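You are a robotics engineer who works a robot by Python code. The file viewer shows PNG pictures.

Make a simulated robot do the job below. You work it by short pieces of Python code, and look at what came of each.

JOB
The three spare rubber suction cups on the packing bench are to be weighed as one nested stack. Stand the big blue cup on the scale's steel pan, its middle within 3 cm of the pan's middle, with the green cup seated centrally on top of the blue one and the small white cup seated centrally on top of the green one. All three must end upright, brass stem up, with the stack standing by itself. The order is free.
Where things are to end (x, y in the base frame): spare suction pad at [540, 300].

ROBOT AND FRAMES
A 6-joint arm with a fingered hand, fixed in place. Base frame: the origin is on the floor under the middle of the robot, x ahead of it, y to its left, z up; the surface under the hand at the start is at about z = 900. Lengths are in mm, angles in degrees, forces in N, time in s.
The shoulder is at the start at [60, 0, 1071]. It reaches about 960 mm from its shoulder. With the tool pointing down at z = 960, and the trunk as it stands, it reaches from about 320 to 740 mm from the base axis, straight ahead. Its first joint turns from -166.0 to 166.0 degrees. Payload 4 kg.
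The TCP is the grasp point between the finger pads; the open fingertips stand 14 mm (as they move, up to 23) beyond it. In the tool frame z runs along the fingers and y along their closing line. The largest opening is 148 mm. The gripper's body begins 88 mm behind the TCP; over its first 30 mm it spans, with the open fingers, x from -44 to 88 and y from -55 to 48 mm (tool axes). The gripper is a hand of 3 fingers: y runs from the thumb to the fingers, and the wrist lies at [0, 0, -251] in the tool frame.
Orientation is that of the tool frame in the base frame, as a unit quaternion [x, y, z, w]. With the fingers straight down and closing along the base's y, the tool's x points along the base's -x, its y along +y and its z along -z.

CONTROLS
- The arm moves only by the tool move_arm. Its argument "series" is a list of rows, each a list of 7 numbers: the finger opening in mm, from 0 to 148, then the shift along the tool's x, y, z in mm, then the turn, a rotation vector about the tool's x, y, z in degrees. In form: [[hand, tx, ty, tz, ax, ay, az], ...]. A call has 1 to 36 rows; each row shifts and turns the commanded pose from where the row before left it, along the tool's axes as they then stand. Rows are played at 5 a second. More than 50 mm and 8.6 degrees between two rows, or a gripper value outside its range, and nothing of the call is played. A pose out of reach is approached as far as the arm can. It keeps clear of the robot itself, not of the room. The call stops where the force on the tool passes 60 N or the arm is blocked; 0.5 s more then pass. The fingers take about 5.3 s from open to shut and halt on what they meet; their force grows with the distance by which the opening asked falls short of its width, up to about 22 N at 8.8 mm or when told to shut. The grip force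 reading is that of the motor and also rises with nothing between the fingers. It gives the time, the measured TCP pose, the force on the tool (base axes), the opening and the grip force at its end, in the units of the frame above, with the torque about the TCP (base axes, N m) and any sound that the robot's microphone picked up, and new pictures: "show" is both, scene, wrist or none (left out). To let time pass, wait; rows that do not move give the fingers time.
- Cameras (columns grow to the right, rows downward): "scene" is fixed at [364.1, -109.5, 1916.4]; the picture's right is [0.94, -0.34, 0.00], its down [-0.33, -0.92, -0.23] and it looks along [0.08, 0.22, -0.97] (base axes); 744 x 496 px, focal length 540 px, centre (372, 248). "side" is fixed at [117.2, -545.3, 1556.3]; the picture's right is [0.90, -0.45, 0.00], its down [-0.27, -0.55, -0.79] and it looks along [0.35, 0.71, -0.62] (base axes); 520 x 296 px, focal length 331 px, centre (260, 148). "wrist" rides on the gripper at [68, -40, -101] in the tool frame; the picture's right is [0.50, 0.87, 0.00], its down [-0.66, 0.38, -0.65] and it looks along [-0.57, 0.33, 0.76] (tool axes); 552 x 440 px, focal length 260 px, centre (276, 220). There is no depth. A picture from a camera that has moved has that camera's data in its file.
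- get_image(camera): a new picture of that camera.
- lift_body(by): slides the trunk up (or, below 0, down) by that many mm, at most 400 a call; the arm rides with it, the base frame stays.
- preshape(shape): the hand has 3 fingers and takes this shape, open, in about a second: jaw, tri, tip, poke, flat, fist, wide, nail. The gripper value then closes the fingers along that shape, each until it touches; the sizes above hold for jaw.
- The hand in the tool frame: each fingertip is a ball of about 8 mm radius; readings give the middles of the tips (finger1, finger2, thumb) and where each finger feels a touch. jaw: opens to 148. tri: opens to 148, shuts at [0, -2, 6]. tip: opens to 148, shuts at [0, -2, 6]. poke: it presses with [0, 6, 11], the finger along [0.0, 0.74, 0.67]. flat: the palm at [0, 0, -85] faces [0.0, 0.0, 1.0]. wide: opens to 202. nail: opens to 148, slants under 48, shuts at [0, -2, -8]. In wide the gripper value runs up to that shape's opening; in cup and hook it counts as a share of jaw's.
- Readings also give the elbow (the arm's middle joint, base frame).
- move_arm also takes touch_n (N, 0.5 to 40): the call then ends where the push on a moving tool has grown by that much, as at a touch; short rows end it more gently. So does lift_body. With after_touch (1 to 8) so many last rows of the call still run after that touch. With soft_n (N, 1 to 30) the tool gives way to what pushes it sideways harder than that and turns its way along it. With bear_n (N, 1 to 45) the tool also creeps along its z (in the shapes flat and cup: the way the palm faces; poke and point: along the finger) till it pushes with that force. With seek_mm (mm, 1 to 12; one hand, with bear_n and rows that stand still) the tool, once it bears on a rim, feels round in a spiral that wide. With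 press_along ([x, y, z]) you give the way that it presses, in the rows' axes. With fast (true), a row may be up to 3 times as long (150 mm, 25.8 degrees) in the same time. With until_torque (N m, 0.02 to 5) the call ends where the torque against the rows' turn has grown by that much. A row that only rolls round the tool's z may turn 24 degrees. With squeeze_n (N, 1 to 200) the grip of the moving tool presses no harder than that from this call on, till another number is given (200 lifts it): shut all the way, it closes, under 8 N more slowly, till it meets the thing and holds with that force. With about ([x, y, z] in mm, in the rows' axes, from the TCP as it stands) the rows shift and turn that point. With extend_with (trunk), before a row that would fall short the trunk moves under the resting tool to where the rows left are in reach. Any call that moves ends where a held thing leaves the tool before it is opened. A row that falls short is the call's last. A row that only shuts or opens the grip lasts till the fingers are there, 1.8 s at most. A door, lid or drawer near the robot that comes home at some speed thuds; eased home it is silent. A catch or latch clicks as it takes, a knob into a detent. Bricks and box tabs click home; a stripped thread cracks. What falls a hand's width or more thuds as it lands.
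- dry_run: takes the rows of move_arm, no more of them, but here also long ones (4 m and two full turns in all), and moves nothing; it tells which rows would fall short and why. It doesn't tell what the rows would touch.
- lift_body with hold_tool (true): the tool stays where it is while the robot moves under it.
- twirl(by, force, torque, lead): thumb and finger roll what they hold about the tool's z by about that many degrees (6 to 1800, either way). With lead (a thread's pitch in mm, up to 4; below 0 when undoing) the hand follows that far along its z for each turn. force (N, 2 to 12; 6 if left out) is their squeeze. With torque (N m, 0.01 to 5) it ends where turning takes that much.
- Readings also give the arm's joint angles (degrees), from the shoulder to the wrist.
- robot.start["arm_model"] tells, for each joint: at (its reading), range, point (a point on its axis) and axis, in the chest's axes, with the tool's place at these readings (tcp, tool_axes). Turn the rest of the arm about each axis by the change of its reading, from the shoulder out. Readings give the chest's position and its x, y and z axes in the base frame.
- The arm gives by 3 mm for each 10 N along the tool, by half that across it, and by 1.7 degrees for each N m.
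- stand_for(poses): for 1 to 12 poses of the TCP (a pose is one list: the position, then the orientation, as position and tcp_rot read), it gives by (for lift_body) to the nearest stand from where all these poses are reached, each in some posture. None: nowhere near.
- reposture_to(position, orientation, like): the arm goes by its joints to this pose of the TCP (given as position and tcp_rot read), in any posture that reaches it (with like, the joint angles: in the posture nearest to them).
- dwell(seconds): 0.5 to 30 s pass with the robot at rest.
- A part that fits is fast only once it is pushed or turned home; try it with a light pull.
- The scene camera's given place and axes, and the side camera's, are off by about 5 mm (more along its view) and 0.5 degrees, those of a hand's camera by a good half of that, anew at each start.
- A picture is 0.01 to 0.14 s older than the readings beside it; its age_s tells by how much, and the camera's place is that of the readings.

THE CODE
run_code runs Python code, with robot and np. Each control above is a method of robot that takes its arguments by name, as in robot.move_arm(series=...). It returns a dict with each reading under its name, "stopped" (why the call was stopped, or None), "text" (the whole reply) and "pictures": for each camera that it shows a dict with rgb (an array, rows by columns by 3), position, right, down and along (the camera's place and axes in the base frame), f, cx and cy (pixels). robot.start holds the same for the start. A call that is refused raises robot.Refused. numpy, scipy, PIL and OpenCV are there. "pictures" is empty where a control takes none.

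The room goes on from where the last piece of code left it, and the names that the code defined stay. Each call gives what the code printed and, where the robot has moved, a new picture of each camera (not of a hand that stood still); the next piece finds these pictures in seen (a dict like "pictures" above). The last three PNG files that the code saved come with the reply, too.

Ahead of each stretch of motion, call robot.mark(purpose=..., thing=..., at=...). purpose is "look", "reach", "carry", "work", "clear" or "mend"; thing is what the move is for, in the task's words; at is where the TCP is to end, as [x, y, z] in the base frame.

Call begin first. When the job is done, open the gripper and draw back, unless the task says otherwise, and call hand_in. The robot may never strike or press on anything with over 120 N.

Request:
begin()

```text
The code runs in /workdir/runs/start0.
clock: 0.0
position: [449.9, 327.4, 1213.8]
tcp_rot: [0.0, 1.0, 0.001, 0.0]
ft_force: [-0.4, 0.4, 0.3]
torque: [0.0, -0.01, -0.02]
gripper_width: 147.8
gripper_force: 0.1
shape: jaw
fingertips: [[71.2, 40.9, 4.9], [-71.1, 41.2, 5.5], [0.5, -82.0, 6.4]]
joint angles: [-39.9, 24.8, 0.0, 62.2, -37.4, 113.7, -87.5]
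elbow: [210.8, 127.6, 1413.5]
trunk travel left (down, up): [-502.0, 88.0]
chest position: [0.7, 1.2, 1070.3]
chest axes: [[1.0, 0.0, -0.0003], [0.0, 1.0, -0.001], [0.0003, 0.001, 1.0]]
at 0 s; pictures: scene, wrist, side
```

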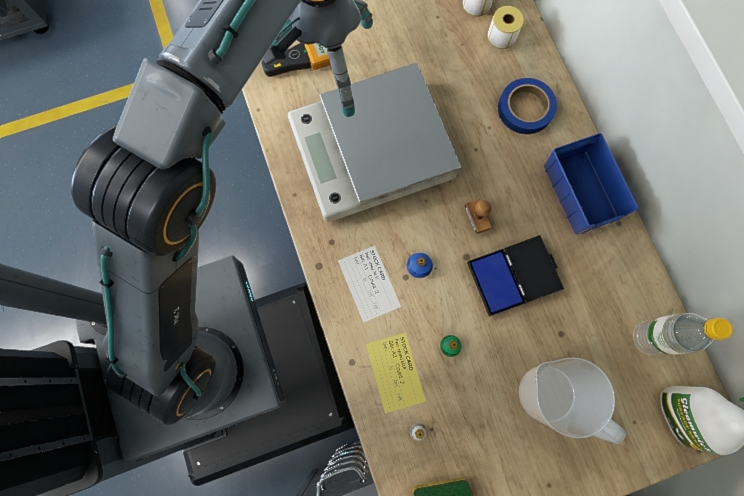

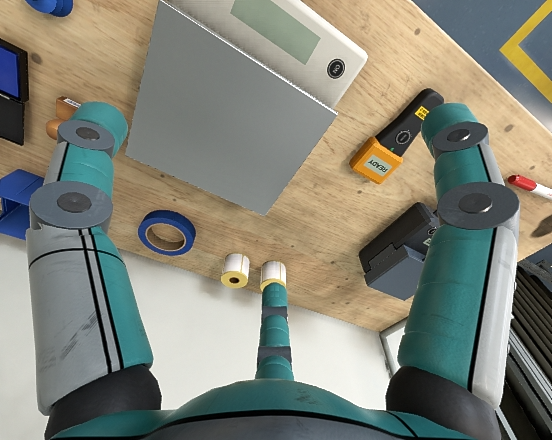

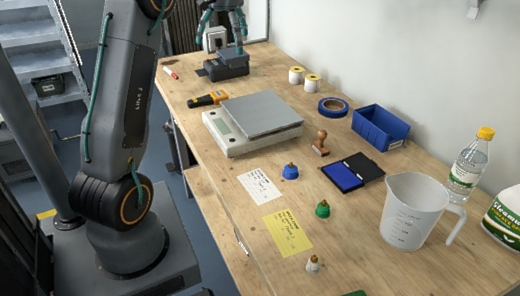

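```python
from PIL import Image
import cv2
print(robot.start.keys())
print(robot.start['arm_model'])
P=robot.start['pictures']
for k,v in P.items():
    print(k,{a:(b if a!='rgb' else b.shape) for a,b in v.items()})
def crop(p,box,s,name):
    im=Image.fromarray(p['rgb']).crop(box)
    im=im.resize((im.width*s,im.height*s),Image.BICUBIC); im.save(name); return im
crop(P['scene'],(380,230,500,460),5,'a.png')
crop(P['side'],(260,150,360,290),7,'b.png')
crop(P['scene'],(270,40,490,240),4,'c.png')
```

```text
dict_keys(['stopped', 'text', 'clock', 'position', 'tcp_rot', 'ft_force', 'torque', 'gripper_width', 'gripper_force', 'shape', 'fingertips', 'joint angles', 'elbow', 'trunk travel left (down, up)', 'chest position', 'chest axes', 'pictures', 'arm_model'])
{'at': [-39.86, 24.77, 0.0, 62.24, -37.38, 113.71, -87.52], 'range': [[-164.0, 164.0], [-84.0, 118.0], [0.0, 0.0], [2.0, 147.0], [-164.0, 164.0], [-164.0, 164.0], [-172.0, 172.0]], 'point': [[59.8, -0.9, -165.5], [59.7, -1.1, 0.5], [97.5, 30.4, 107.4], [212.0, 125.7, 341.0], [287.0, 188.3, 383.8], [449.5, 324.0, 395.1], [449.5, 324.2, 325.1]], 'axis': [[0.0003, 0.001, -1.0], [-0.6409, 0.7676, 0.0006], [0.0, 0.0, 0.0], [-0.6409, 0.7676, 0.0006], [0.7665, 0.64, 0.053], [-0.0364, 0.8664, -0.498], [0.0001, 0.0025, -1.0]], 'slides': [False, False, False, False, False, False, False], 'tcp': [449.5, 324.7, 144.4], 'tool_axes': [[-1.0, 0.0012, -0.0001], [0.0012, 1.0, 0.0025], [0.0001, 0.0025, -1.0]]}
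scene {'position': array([ 364.1, -109.5, 1916.4]), 'right': array([ 0.9418, -0.3361,  0.    ]), 'down': array([-0.3272, -0.9169, -0.2285]), 'along': array([ 0.0768,  0.2152, -0.9735]), 'f': 540.0, 'cx': 372.0, 'cy': 248.0, 'age_s': 0.035, 'rgb': (496, 744, 3)}
wrist {'position': array([ 381. ,  286.6, 1314.3]), 'right': array([-4.987e-01,  8.668e-01,  7.000e-04]), 'down': array([0.6558, 0.3768, 0.6541]), 'along': array([ 0.5668,  0.3267, -0.7563]), 'f': 260.4, 'cx': 276.0, 'cy': 220.0, 'age_s': 0.031, 'rgb': (440, 552, 3)}
side {'position': array([ 117.2, -545.3, 1556.3]), 'right': array([ 0.8954, -0.4452,  0.    ]), 'down': array([-0.2743, -0.5517, -0.7876]), 'along': array([ 0.3506,  0.7053, -0.6161]), 'f': 331.2, 'cx': 260.0, 'cy': 148.0, 'age_s': 0.052, 'rgb': (296, 520, 3)}
at 0 s; pictures: a.png, b.png, c.png
```

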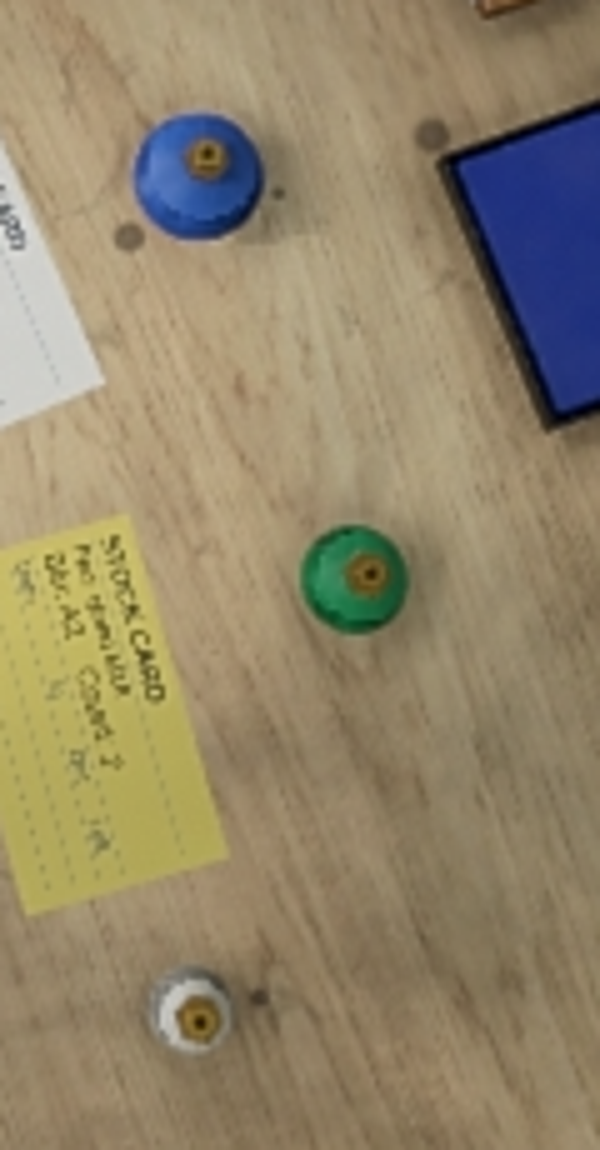

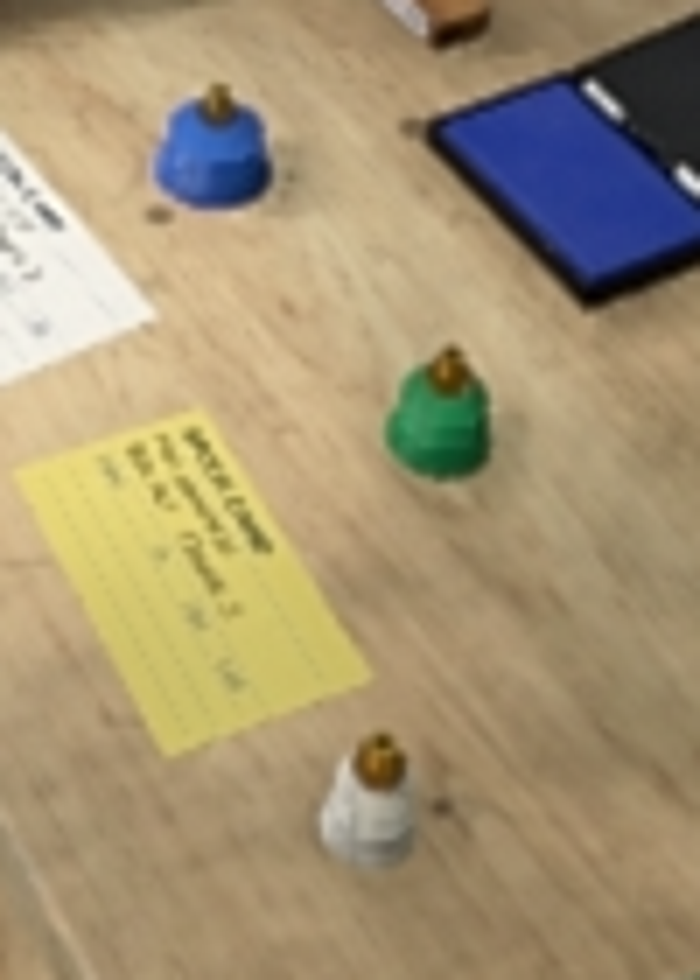

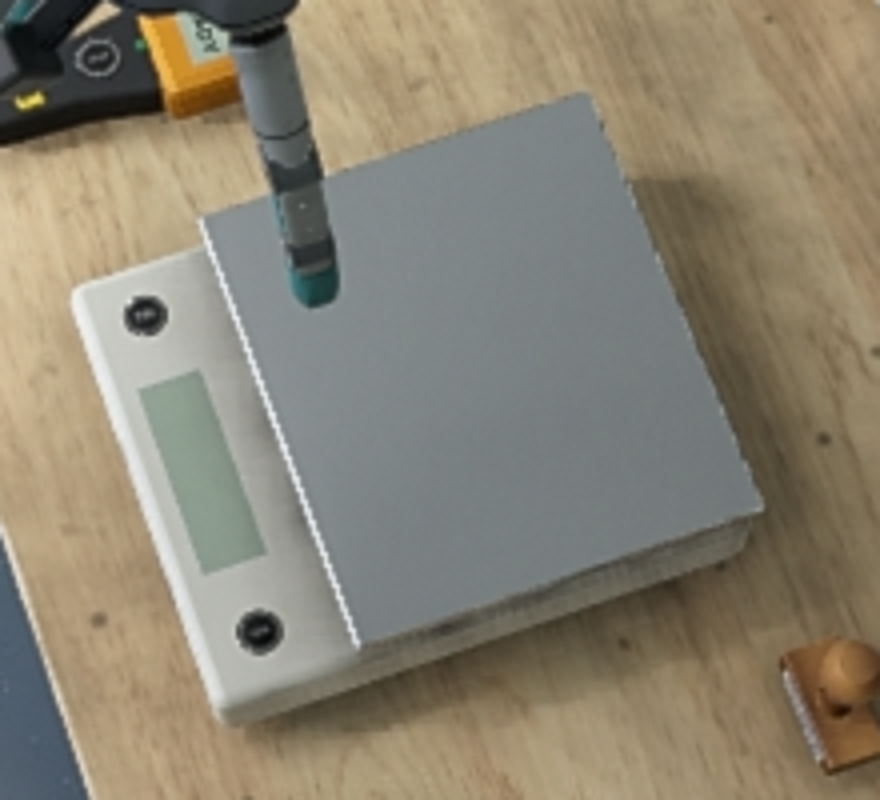

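```python
def ray(p,u,v):
    d=p['along']+p['right']*(u-p['cx'])/p['f']+p['down']*(v-p['cy'])/p['f']
    return np.array(p['position'],float),d/np.linalg.norm(d)
def onz(p,u,v,z):
    o,d=ray(p,u,v); return o+d*(z-o[2])/d[2]
def tri(obs):
    A=np.zeros((3,3));b=np.zeros(3)
    rs=[ray(*o) for o in obs]
    for o,d in rs:
        M=np.eye(3)-np.outer(d,d);A+=M;b+=M@o
    x=np.linalg.solve(A,b)
    return x,[round(float(np.linalg.norm(np.cross(x-o,d))),1) for o,d in rs]
def proj(p,X):
    d=np.asarray(X,float)-p['position']
    z=d@p['along']
    return np.stack([p['cx']+p['f']*(d@p['right'])/z,p['cy']+p['f']*(d@p['down'])/z],-1)
np.set_printoptions(precision=1,suppress=True)
def avg(cam,n=8):
    ims=[robot.get_image(camera=cam)['pictures'][cam] for i in range(n)]
    q=dict(ims[0]); q['rgb']=np.clip(np.mean([i['rgb'].astype(float) for i in ims],0)+.5,0,255).astype(np.uint8)
    print(cam,np.abs(ims[0]['rgb'].astype(float)-ims[1]['rgb']).mean())
    return q
S0=avg('scene');D0=avg('side');W0=avg('wrist')
S,D,W=S0,D0,W0
def sa(u,v):return (S,380+u/5,230+v/5)
def sb(u,v):return (D,260+u/7,150+v/7)
print('blue',tri([sa(207,153),sb(219,90)]))
print('green',tri([sa(370,574),sb(452,352)]))
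print('white',tri([sa(200,1022),sb(382,742)]))
print('knot',tri([sa(129,237),sb(160,214)]))
print('knot',tri([sa(432,135),sb(412,127)]))
print('knot',tri([sa(260,997),sb(443,807)]))
print('card',tri([sa(130,515),sb(203,408)]),tri([sa(229,858),sb(374,680)]),tri([sa(28,915),sb(168,757)]),tri([sa(105,383),sb(157,318)]))
crop(S,(395,240,445,290),14,'a.png')
crop(D,(190,80,320,170),7,'b.png')
crop(W,(0,0,380,230),3,'c.png')
```

```text
scene 0.7994746502485837
side 0.8183385308385308
wrist 14.39358805445762
blue (array([516.5,  53.6, 944.3]), [2.2, 2.2])
green (array([ 516.3, -108.4,  946.1]), [2.3, 2.3])
white (array([ 406. , -229.4,  943.9]), [2.4, 2.4])
knot (array([483.7,  40.3, 900.4]), [2.3, 2.3])
knot (array([606.9,  38.8, 900.4]), [2.9, 2.9])
knot (array([ 431.4, -234.2,  898.5]), [2.4, 2.4])
card (array([446.9, -58.1, 900.7]), [2.7, 2.7]) (array([ 437.9, -185.5,  899.5]), [2.6, 2.6]) (array([ 362.4, -179.8,  898.5]), [2.6, 2.6]) (array([455.4,  -8.5, 898.4]), [2.8, 2.8])
at 0 s; pictures: a.png, b.png, c.png
```

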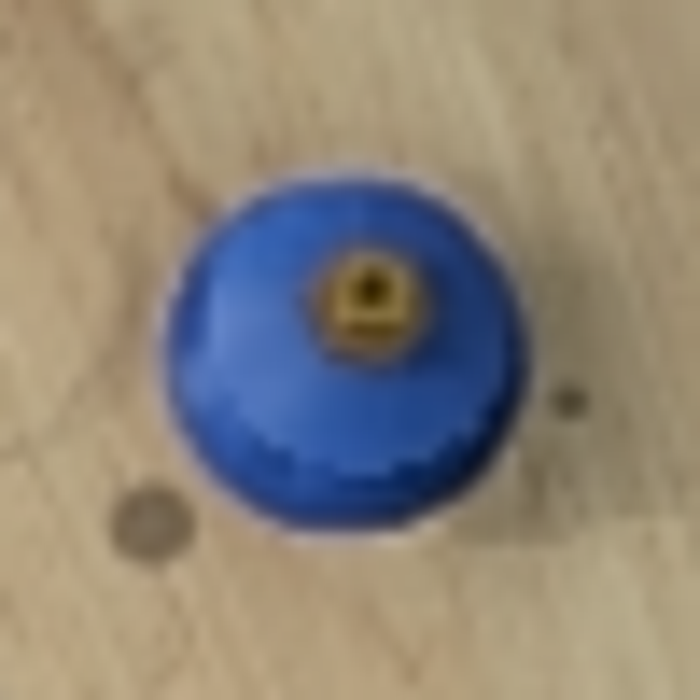

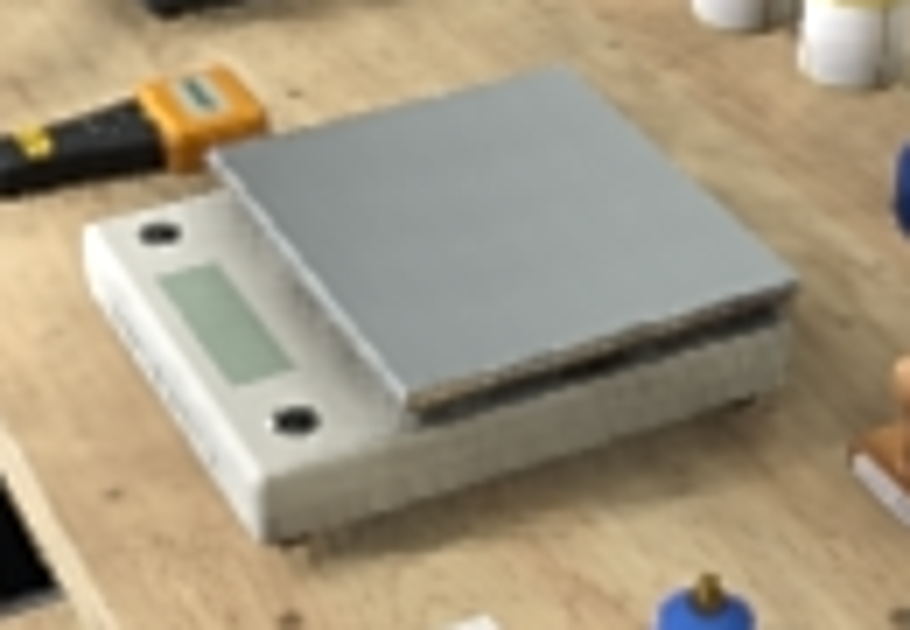

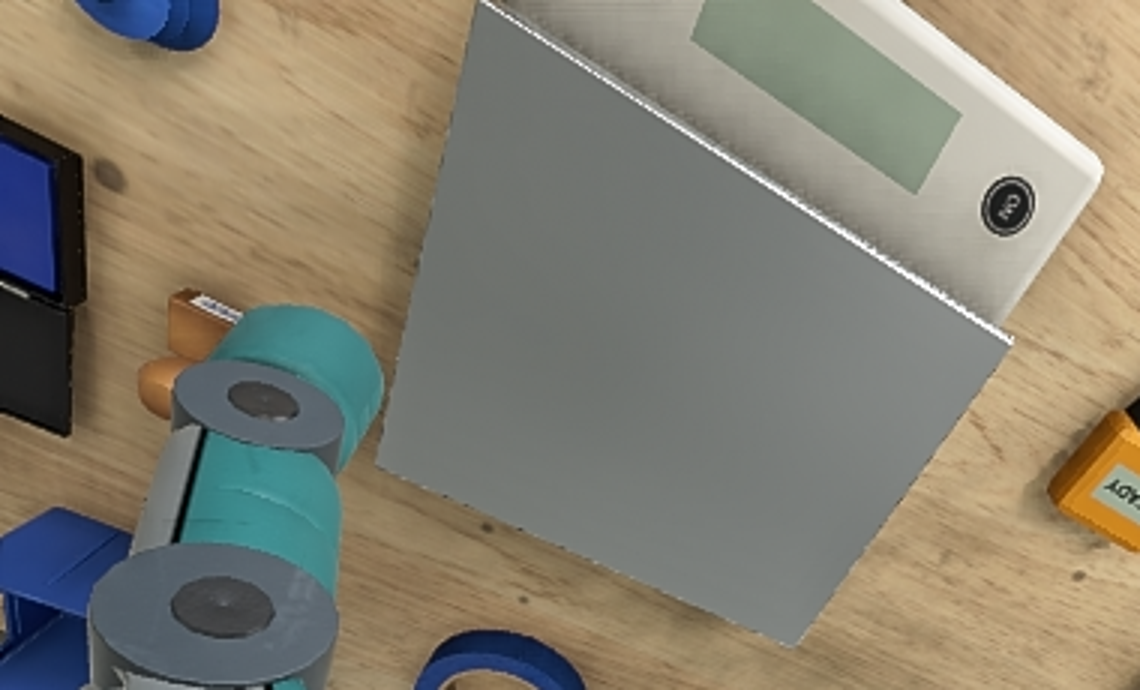

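```python
def sc(u,v):return (S,270+u/4,40+v/4)
def sd(u,v):return (D,190+u/7,80+v/7)
def sw(u,v):return (W,u/3,v/3)
C=[[sc(201,219),sd(209,153),sw(1014,343)],[sc(589,92),sd(564,64),sw(796,648)],[sc(764,509),sd(801,279),sw(377,465)],[sc(358,648),sd(406,402),sw(479,0)]]
cs=[]
for c in C:
    print(tri(c),tri(c[:2]),tri([c[0],c[2]]));cs.append(tri(c)[0])
print(np.mean(cs,0))
print(tri([sa(432,135),sb(412,127),sw(108,175)]), onz(*sw(108,175),900))
def big(p,c,h,s):
    u,v=c
    im=Image.fromarray(p['rgb']).crop((int(u-h),int(v-h),int(u+h),int(v+h)))
    return im.resize((im.width*s,im.height*s),Image.LANCZOS)
ims=[big(D,c,15,16) for c in [(290,171),(323,209),(313,264)]]
ims2=[big(S,c,15,16) for c in [(420,265),(451,346),(418,432)]]
o=Image.new('RGB',(1440,960))
for i in range(3): o.paste(ims[i],(480*i,0)); o.paste(ims2[i],(480*i,480))
o.save('a.png')
crop(W,(10,0,90,30),12,'b.png')
```

```text
(array([442.6, 415.7, 973.7]), [4.0, 3.1, 2.3]) (array([444.1, 420.4, 970.3]), [3.0, 3.0]) (array([443.7, 413.7, 976.9]), [2.8, 2.8])
(array([641.4, 416.5, 974.1]), [4.5, 2.6, 4.1]) (array([643.8, 420. , 973.1]), [2.8, 2.8]) (array([647.6, 420.5, 963.4]), [3.3, 3.3])
(array([642. , 188.1, 973.1]), [4.1, 1.5, 4.0]) (array([644.5, 190. , 972.4]), [2.2, 2.2]) (array([644.4, 187.6, 968.7]), [3.7, 3.7])
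(array([443.6, 188.2, 970.2]), [2.8, 2.0, 1.3]) (array([445. , 191.1, 966.7]), [1.8, 1.8]) (array([444.3, 188. , 972.7]), [1.8, 1.8])
[542.4 302.1 972.8]
(array([604. ,  37. , 902.6]), [4.8, 1.8, 3.5]) [601.6  35.1 900. ]
at 0 s; pictures: a.png, b.png
```

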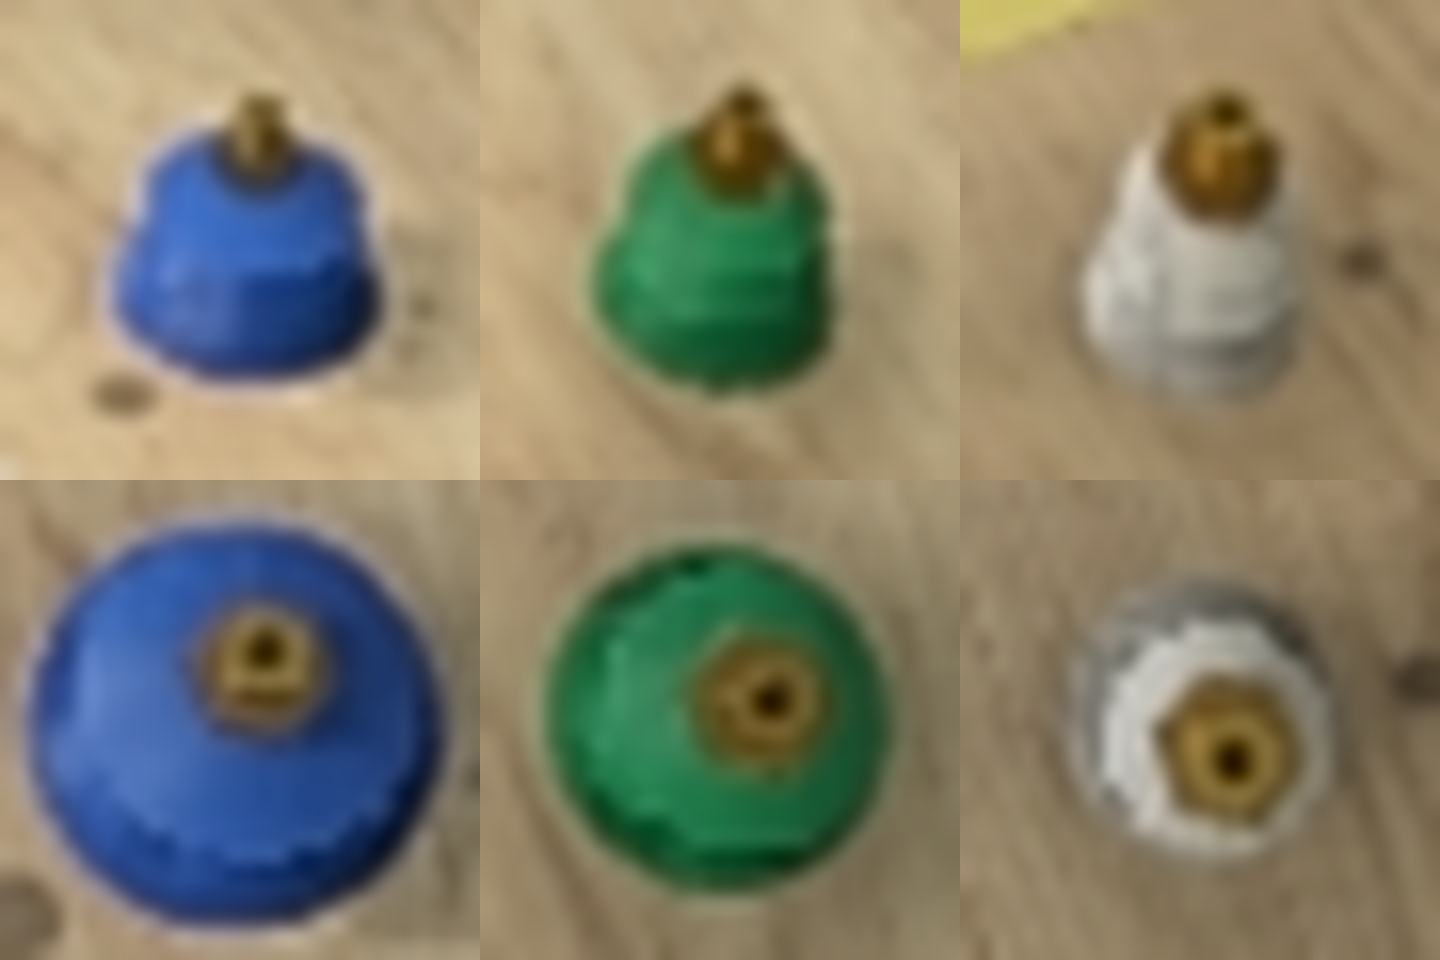

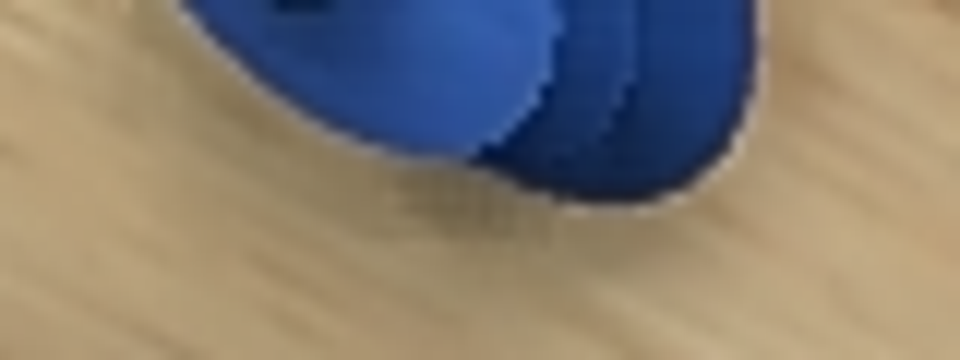

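```python
from scipy.spatial.transform import Rotation as Rot
Q0=np.array([0,1,0,0.])
last=robot.start
def pose(r=None):
    r=r or last
    return np.array(r['position'],float),Rot.from_quat(r['tcp_rot'])
def rows_for(pts,grip,q=Q0,step=35,g0=None,start=None,ease=True,smooth=0):
    p0,R0=start or pose()
    P=np.vstack([p0]+[np.array(x,float) for x in pts])
    if smooth and len(P)>2:
        N=[P[0]]
        for i in range(1,len(P)-1):
            a=P[i-1]-P[i];b=P[i+1]-P[i]
            la,lb=np.linalg.norm(a),np.linalg.norm(b)
            A=P[i]+a/la*min(smooth,la*.5);B=P[i]+b/lb*min(smooth,lb*.5)
            for t in np.linspace(0,1,12): N.append((1-t)**2*A+2*t*(1-t)*P[i]+t*t*B)
        N.append(P[-1]);P=np.array(N)
    s=np.r_[0,np.cumsum(np.linalg.norm(np.diff(P,axis=0),axis=1)+1e-9)]
    rv=(R0.inv()*Rot.from_quat(q)).as_rotvec()
    k=1.5 if ease else 1
    n=int(max(1,np.ceil(s[-1]*k/step),np.ceil(np.degrees(np.linalg.norm(rv))*k/8)))
    t=np.arange(1,n+1)/n
    u=3*t*t-2*t**3 if ease else t
    rows=[];pp,Rp=p0,R0
    for ti,ui in zip(t,u):
        p=np.array([np.interp(ui*s[-1],s,P[:,j]) for j in range(3)])
        R=R0*Rot.from_rotvec(rv*ui)
        g=grip if g0 is None else g0+(grip-g0)*ti
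        rows.append([float(g)]+list(map(float,Rp.inv().apply(p-pp)))+list(map(float,np.degrees((Rp.inv()*R).as_rotvec()))))
        pp,Rp=p,R
    return rows
def play(rows,**k):
    global last
    last=robot.move_arm(series=rows,**k)
    print(last['text'])
    return last
print(robot.stand_for(poses=[[516,53,925,0,1,0,0],[516,-108,925,0,1,0,0],[406,-229,925,0,1,0,0],[540,300,995,0,1,0,0],[540,300,1120,0,1,0,0],[406,-229,1050,0,1,0,0]])['text'])
r=rows_for([[515,52,1010],[515,52,925],[515,52,1050],[540,300,1050],[540,300,995],[540,300,1080],[516,-108,1000],[516,-108,925],[406,-229,1000],[406,-229,925]],90,step=60,ease=False)
print(len(r));print(robot.dry_run(series=r)['text'])
```

```text
by: 0.0
29
every row is in reach
fingertips at the last pose, as now bent (base frame): [[334.0, -189.0, 919.0], [476.0, -189.0, 919.0], [405.0, -312.0, 919.0]]
at 0 s; pictures: scene, wrist, side
```

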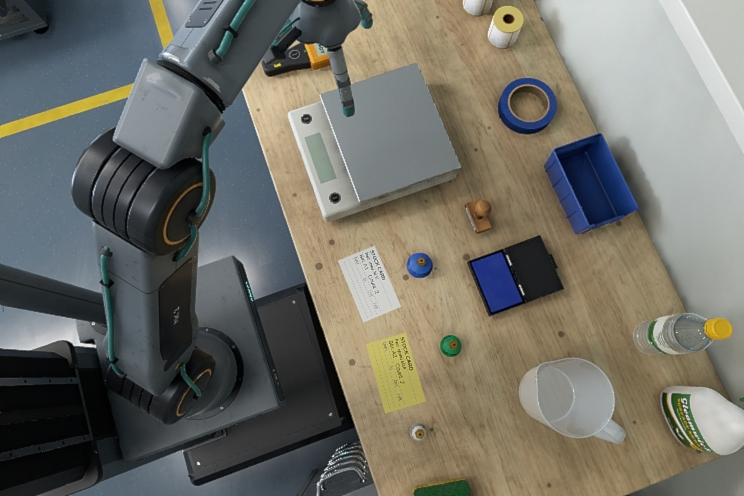

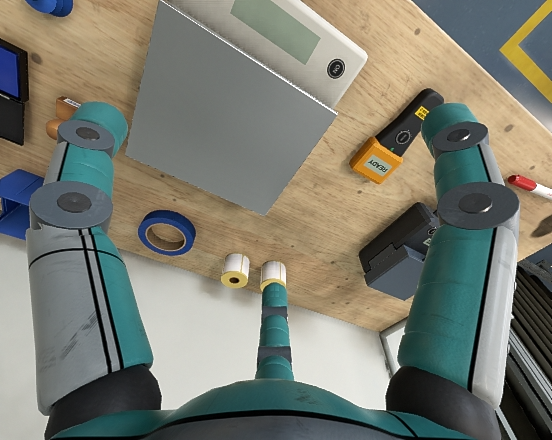

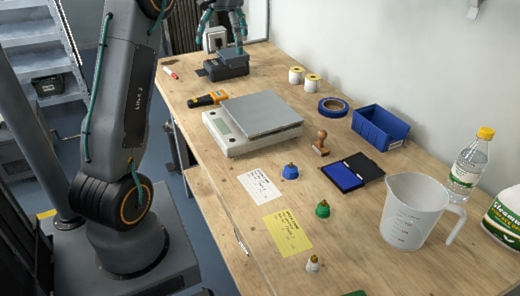

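```python
robot.mark(purpose="reach",thing="big blue cup",at=[514,51,925])
play(rows_for([[514,51,1060],[514,51,985]],80,step=42,smooth=60),show='both')
W1=avg('wrist');L1=last
crop(W1,(180,40,380,240),5,'a.png')
```

```text
clock: 4.2
position: [514.2, 49.7, 986.3]
tcp_rot: [0.0, 1.0, 0.001, 0.0]
ft_force: [0.3, 0.4, -0.3]
torque: [-0.02, -0.01, -0.01]
gripper_width: 80.1
gripper_force: 0.1
shape: jaw
fingertips: [[41.9, 24.4, 6.0], [-42.6, 24.3, 5.6], [0.1, -47.7, 6.1]]
joint angles: [-6.2, 24.2, 0.0, 106.7, -15.3, 57.3, -99.0]
elbow: [252.5, 23.8, 1414.0]
joints allow a turn about the tool's z of: [270.0, -70.0]
trunk travel left (down, up): [-502.0, 88.0]
chest position: [0.6, -0.5, 1070.3]
chest axes: [[1.0, 0.0, -0.0004], [0.0, 1.0, -0.0005], [0.0004, 0.0005, 1.0]]
wrist 3.4619414251207727
at 4 s; pictures: scene, wrist, side, a.png
```

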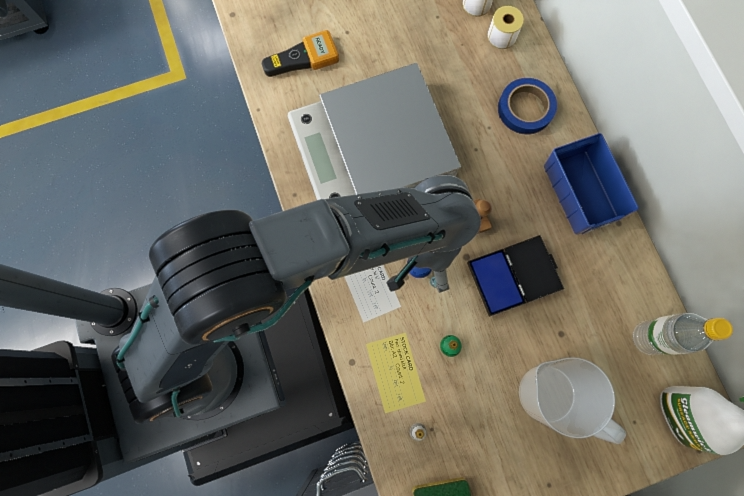

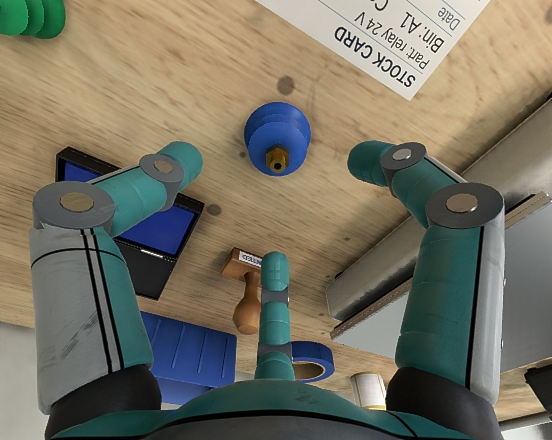

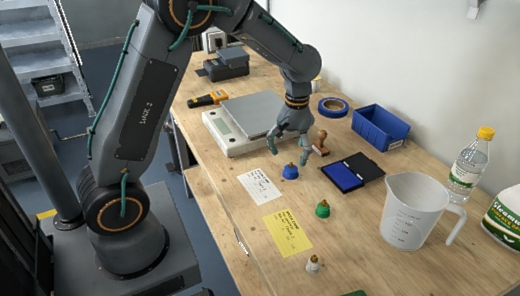

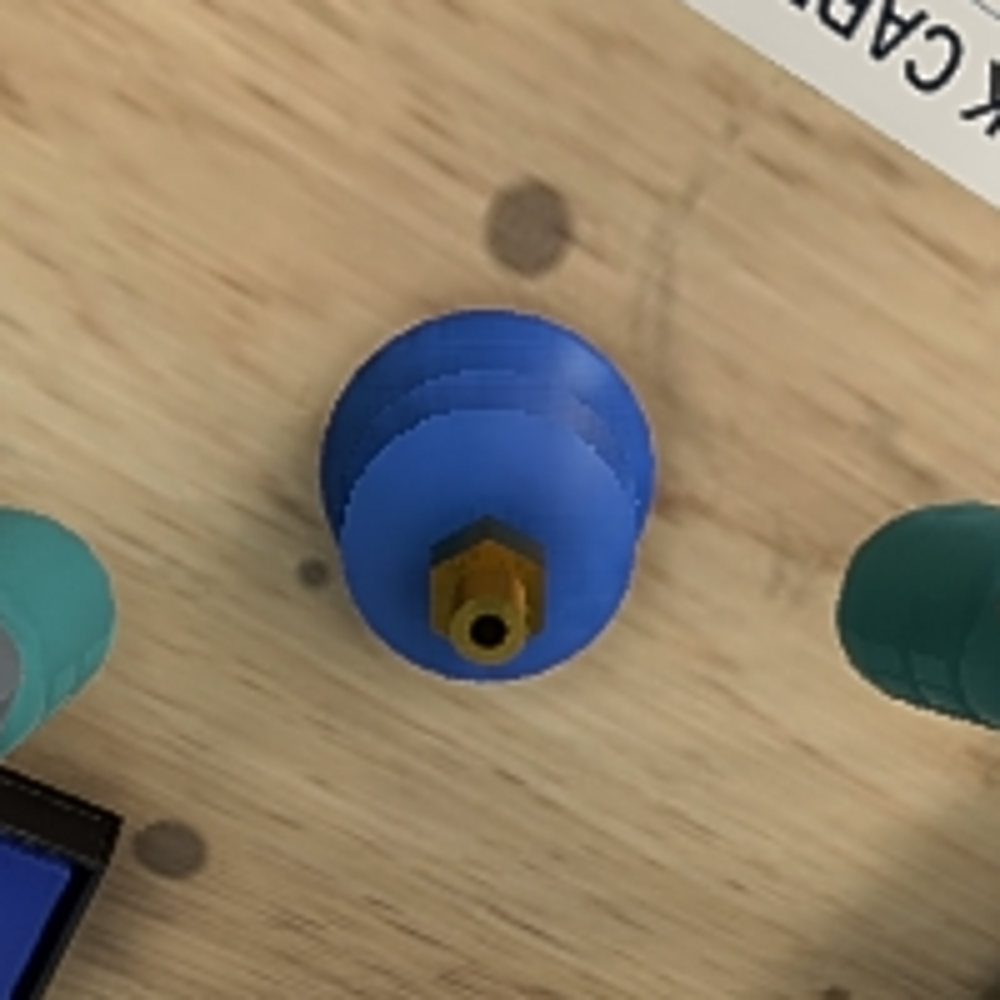

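```python
from scipy.optimize import least_squares
from PIL import ImageDraw
def fitc(p,uv,z):
    X=np.array([onz(p,u,v,z)[:2] for u,v in uv])
    A=np.c_[2*X,np.ones(len(X))];s=np.linalg.lstsq(A,(X**2).sum(1),rcond=None)[0]
    r=np.sqrt(s[2]+s[0]**2+s[1]**2)
    return np.array([s[0],s[1],r]),round(float(np.std(np.linalg.norm(X-s[:2],axis=1))),2)
f=lambda L:[(180+u/5,40+v/5) for u,v in L]
base=f([(487,308),(319,470),(657,470),(370,353),(605,353),(330,530),(646,530)])
print('base',fitc(W1,base,900),fitc(W1,base,901))
top=f([(488,410),(338,545),(638,545),(488,684),(380,645),(595,645),(385,443),(592,445)])
for z in (920,922,924,926,928,930):print(z,fitc(W1,top,z))
mid=f([(488,370),(400,398),(578,398),(365,432),(612,435)])
for z in (910,912,914,916):print(z,fitc(W1,mid,z))
st=f([(449,628),(528,628),(488,665),(488,594)])
for z in (942,944,946,948):print(z,fitc(W1,st,z))
print(onz(W1,180+528/5,40+226/5,900),onz(W1,180+170/5,40+850/5,900))
print(tri([(W1,180+170/5,40+850/5),sw(108,175)]))
print(W1['position'],W1['along']*1000)
def t2b(r,x):
    p,R=pose(r);return p+R.apply(x)
im=Image.fromarray(W1['rgb']).resize((1104,880),Image.BICUBIC);d=ImageDraw.Draw(im)
for t in L1['fingertips']:
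    X=t2b(L1,t);u,v=proj(W1,X)*2;rr=8*260/np.linalg.norm(X-W1['position'])*2
    d.ellipse((u-rr,v-rr,u+rr,v+rr),outline='red')
im.save('a.png')
crop(W1,(0,0,90,60),10,'b.png')
```

```text
base (array([514. ,  51.1,  25.2]), 0.07) (array([513.6,  50.9,  25.1]), 0.07)
920 (array([515.6,  51.9,  20.7]), 0.22)
922 (array([514.8,  51.4,  20.5]), 0.22)
924 (array([514. ,  50.9,  20.3]), 0.22)
926 (array([513.1,  50.4,  20. ]), 0.22)
928 (array([512.3,  49.9,  19.8]), 0.21)
930 (array([511.4,  49.4,  19.5]), 0.21)
910 (array([514.9,  51.5,  21.2]), 0.06)
912 (array([514.1,  51.1,  21. ]), 0.06)
914 (array([513.3,  50.6,  20.8]), 0.06)
916 (array([512.6,  50.1,  20.5]), 0.06)
942 (array([514.9,  51.5,   5. ]), 0.01)
944 (array([514. ,  50.9,   4.9]), 0.01)
946 (array([513. ,  50.3,   4.8]), 0.01)
948 (array([512.1,  49.8,   4.8]), 0.01)
[480.7  37.9 900. ] [603.6  35.3 900. ]
(array([601.7,  35.3, 901.1]), [0.7, 0.7])
[ 445.2    9.9 1088.2] [ 565.3  326.4 -757.6]
at 4 s; pictures: a.png, b.png
```

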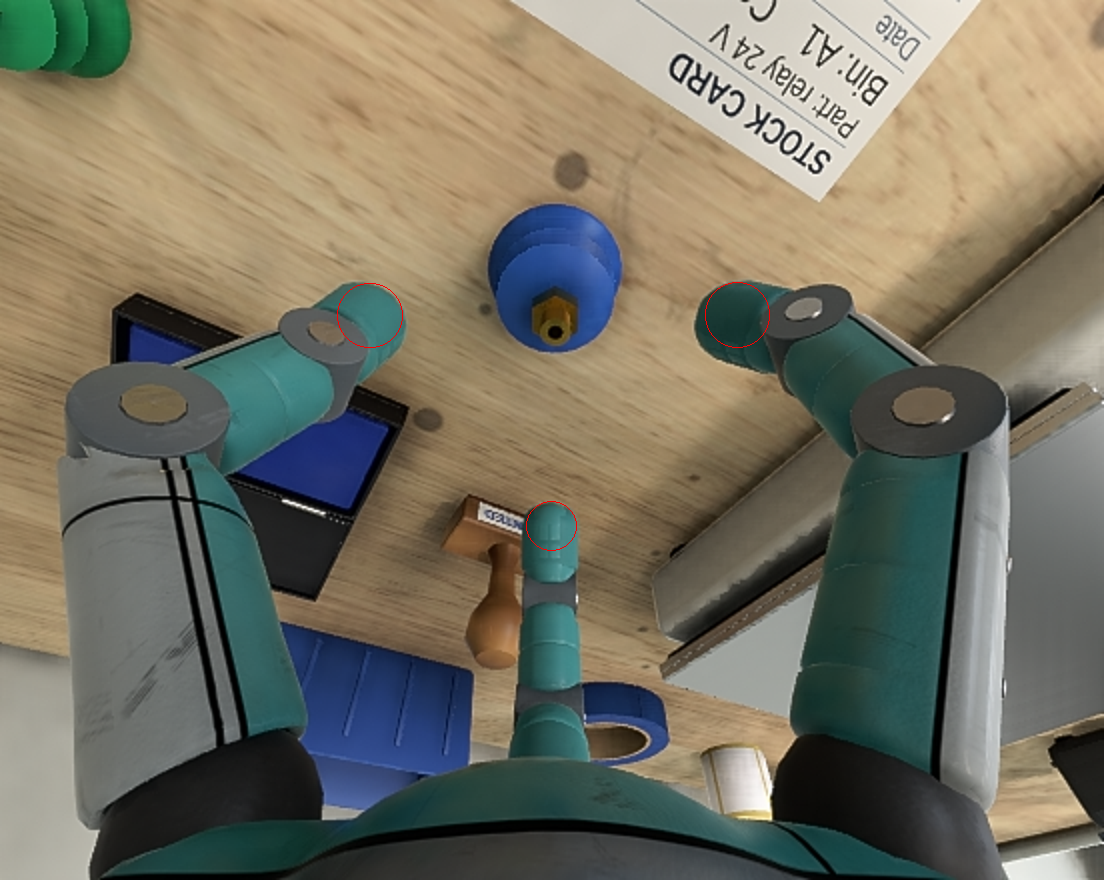

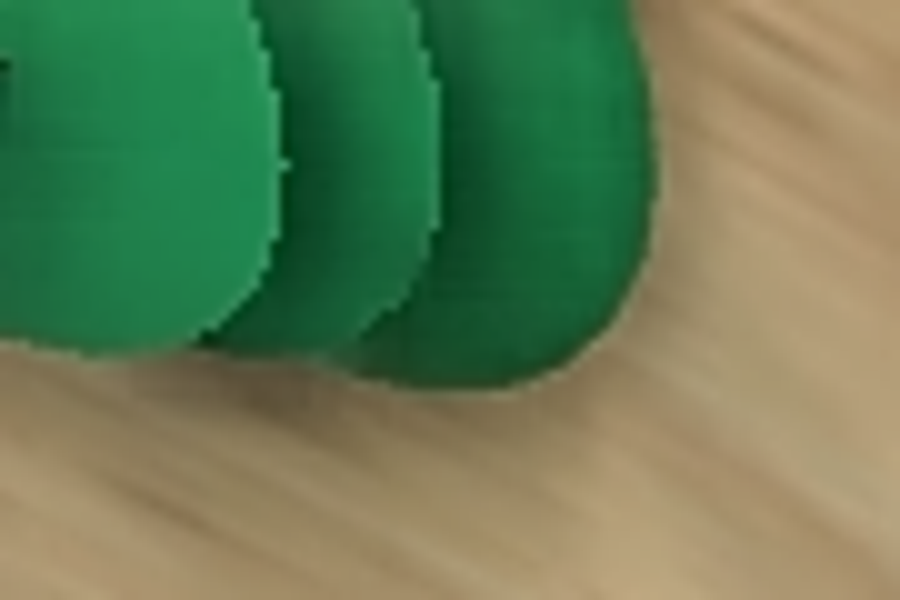

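```python
robot.mark(purpose="reach",thing="big blue cup",at=[514,51.3,924])
play(rows_for([[513.8,51.3,924]],62,step=20),show='wrist')
W2=last['pictures']['wrist'];L2=last
play([[0,0,0,0,0,0,0]],squeeze_n=8,show='wrist')
W3=avg('wrist');L3=last
crop(W2,(156,100,396,340),4,'a.png')
crop(W3,(156,100,396,340),4,'b.png')
```

```text
clock: 5.8
position: [511.6, 50.8, 923.6]
tcp_rot: [0.0, 1.0, 0.001, -0.001]
ft_force: [1.2, 0.1, 0.3]
torque: [0.03, 0.03, -0.04]
gripper_width: 61.0
gripper_force: 0.0
shape: jaw
fingertips: [[34.0, 20.0, 5.4], [-34.0, 20.1, 6.6], [0.1, -38.7, 6.0]]
joint angles: [-6.4, 29.7, 0.0, 110.8, -11.9, 46.0, -95.6]
elbow: [287.7, 23.8, 1394.7]
joints allow a turn about the tool's z of: [260.0, -70.0]
trunk travel left (down, up): [-502.0, 88.0]
chest position: [0.7, -0.5, 1070.3]
chest axes: [[1.0, 0.0, -0.0005], [0.0, 1.0, -0.0005], [0.0005, 0.0005, 1.0]]
clock: 7.5
position: [511.6, 50.6, 923.9]
tcp_rot: [0.0, 1.0, 0.001, -0.001]
ft_force: [0.2, -0.2, 0.7]
mean force: [-0.21, -0.04, 0.19]
torque: [-0.01, 0.0, -0.03]
gripper_width: 36.4
gripper_force: 6.0
shape: jaw
fingertips: [[24.4, 15.6, 6.3], [-22.1, 12.9, 6.3], [-0.4, -25.4, 5.3]]
touch: [[18.4, 13.1, 7.0], [-17.3, 10.7, 7.3], [0.6, -19.2, 7.1]]
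joint angles: [-6.4, 29.7, 0.0, 110.8, -12.0, 46.0, -95.6]
elbow: [286.1, 26.5, 1391.6]
joints allow a turn about the tool's z of: [260.0, -70.0]
trunk travel left (down, up): [-502.0, 88.0]
chest position: [0.7, -0.5, 1070.3]
chest axes: [[1.0, 0.0, -0.0005], [0.0, 1.0, -0.0005], [0.0005, 0.0005, 1.0]]
wrist 17.012556269213878
at 7 s; pictures: scene, wrist, side, a.png, b.png
```

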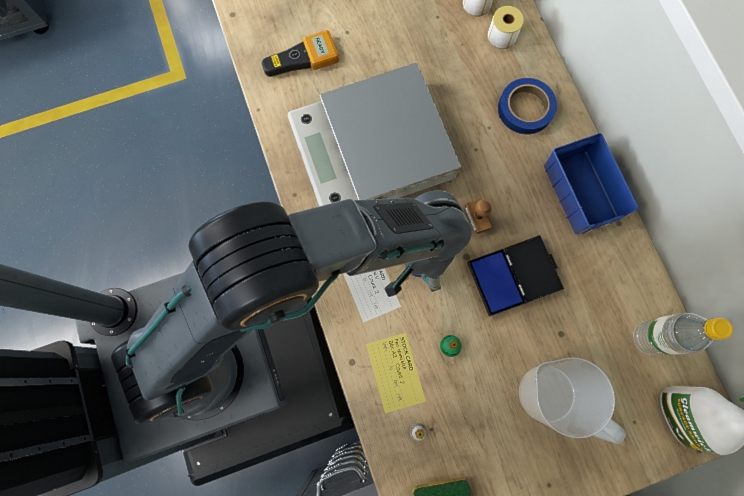

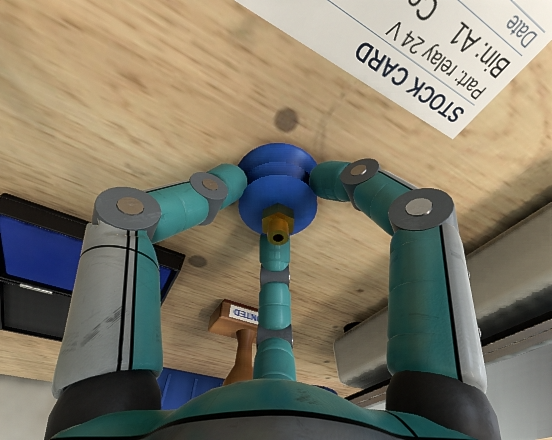

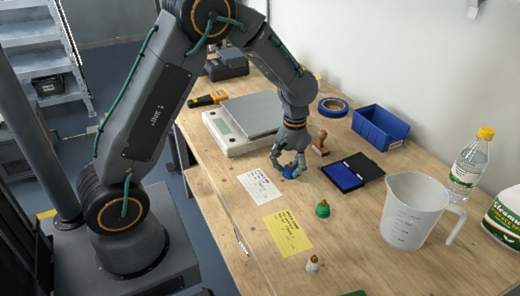

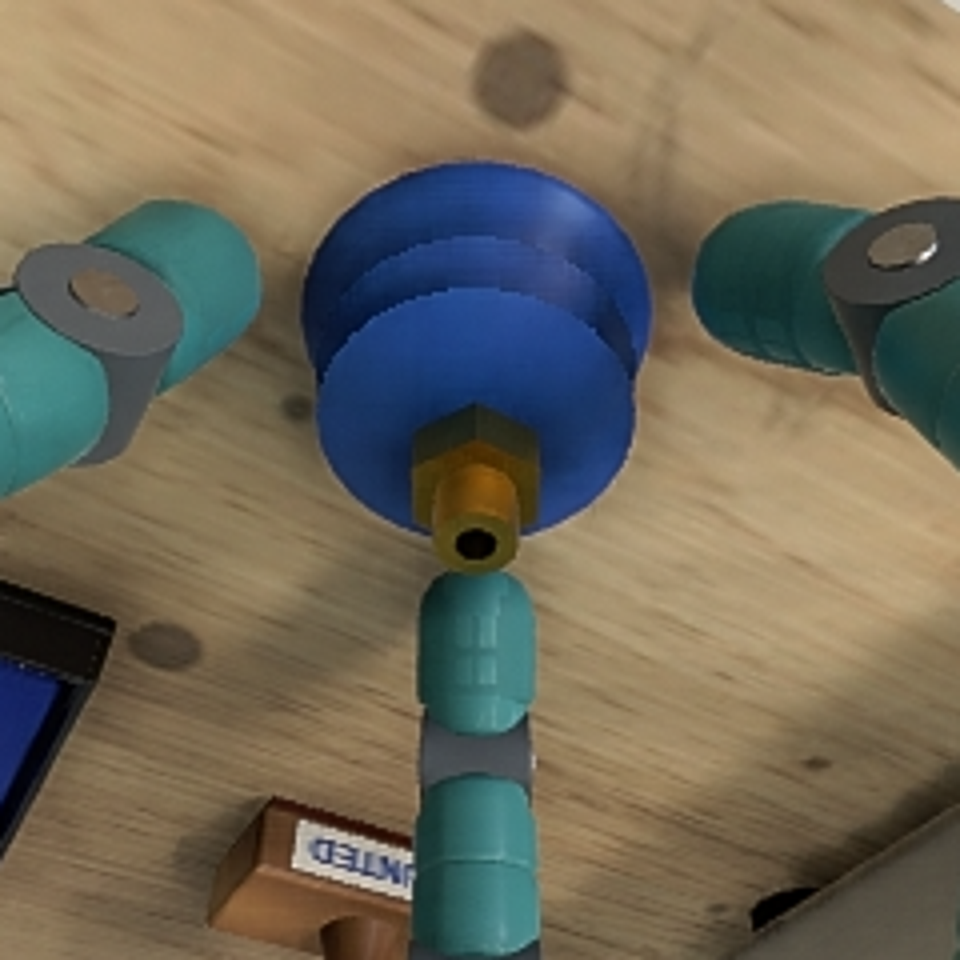

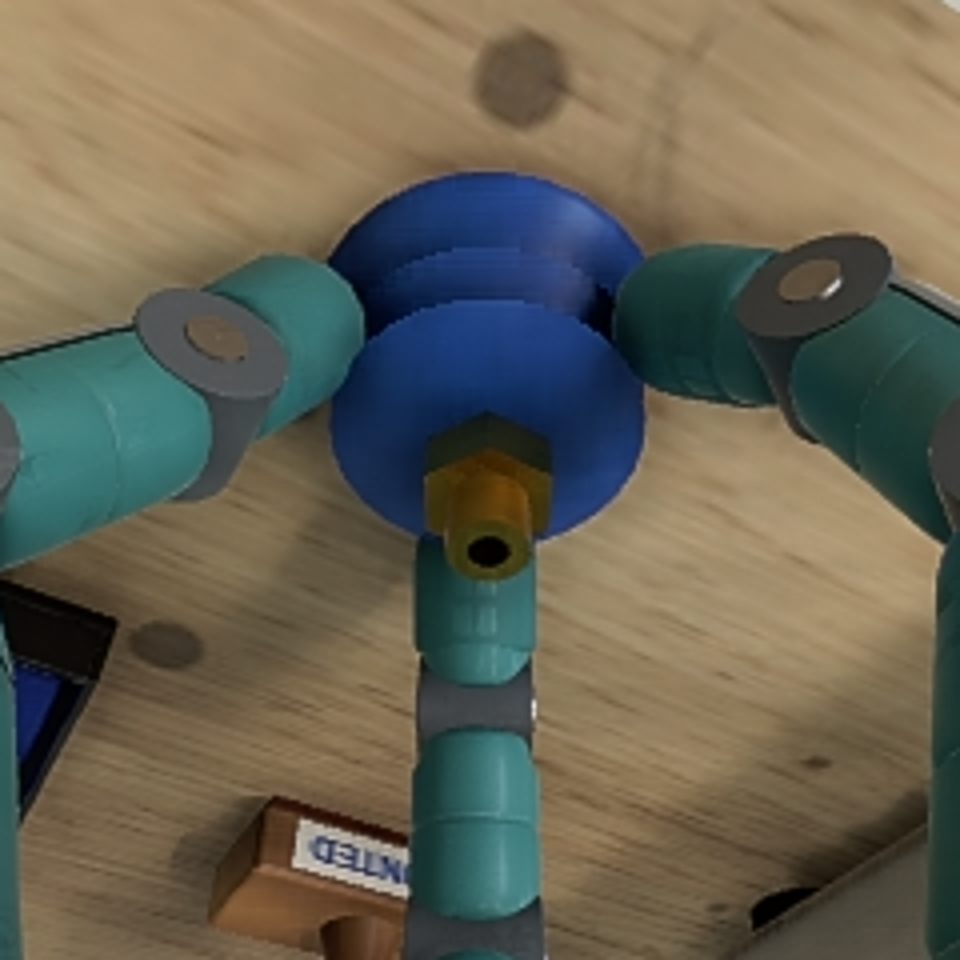

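```python
robot.mark(purpose="carry",thing="big blue cup",at=[540,300,996])
p=pose()[0]
play(rows_for([[p[0],p[1],1045],[540,300,1045],[540,300,1006]],0,step=34,smooth=60),show='both')
W4=avg('wrist');L4=last
crop(W4,(156,100,396,340),4,'a.png')
```

```text
clock: 11.3
position: [541.8, 300.9, 1002.7]
tcp_rot: [0.002, 1.0, -0.001, 0.0]
ft_force: [-0.1, -0.1, -1.1]
torque: [0.01, -0.01, 0.0]
gripper_width: 35.4
gripper_force: 5.2
shape: jaw
fingertips: [[24.4, 15.6, 6.3], [-22.2, 13.1, 6.0], [0.0, -24.0, 6.2]]
touch: [[19.1, 14.2, 6.9], [-17.0, 12.0, 6.7], [0.1, -17.9, 7.2]]
joint angles: [-32.0, 37.8, 0.0, 78.0, -21.4, 75.7, -79.1]
elbow: [287.1, 143.7, 1357.5]
joints allow a turn about the tool's z of: [250.0, -90.0]
trunk travel left (down, up): [-502.0, 88.0]
chest position: [-0.1, 1.8, 1069.4]
chest axes: [[1.0, 0.0, -0.0005], [0.0, 1.0, -0.001], [0.0005, 0.001, 1.0]]
wrist 1.2053414580588493
at 11 s; pictures: scene, wrist, side, a.png
```

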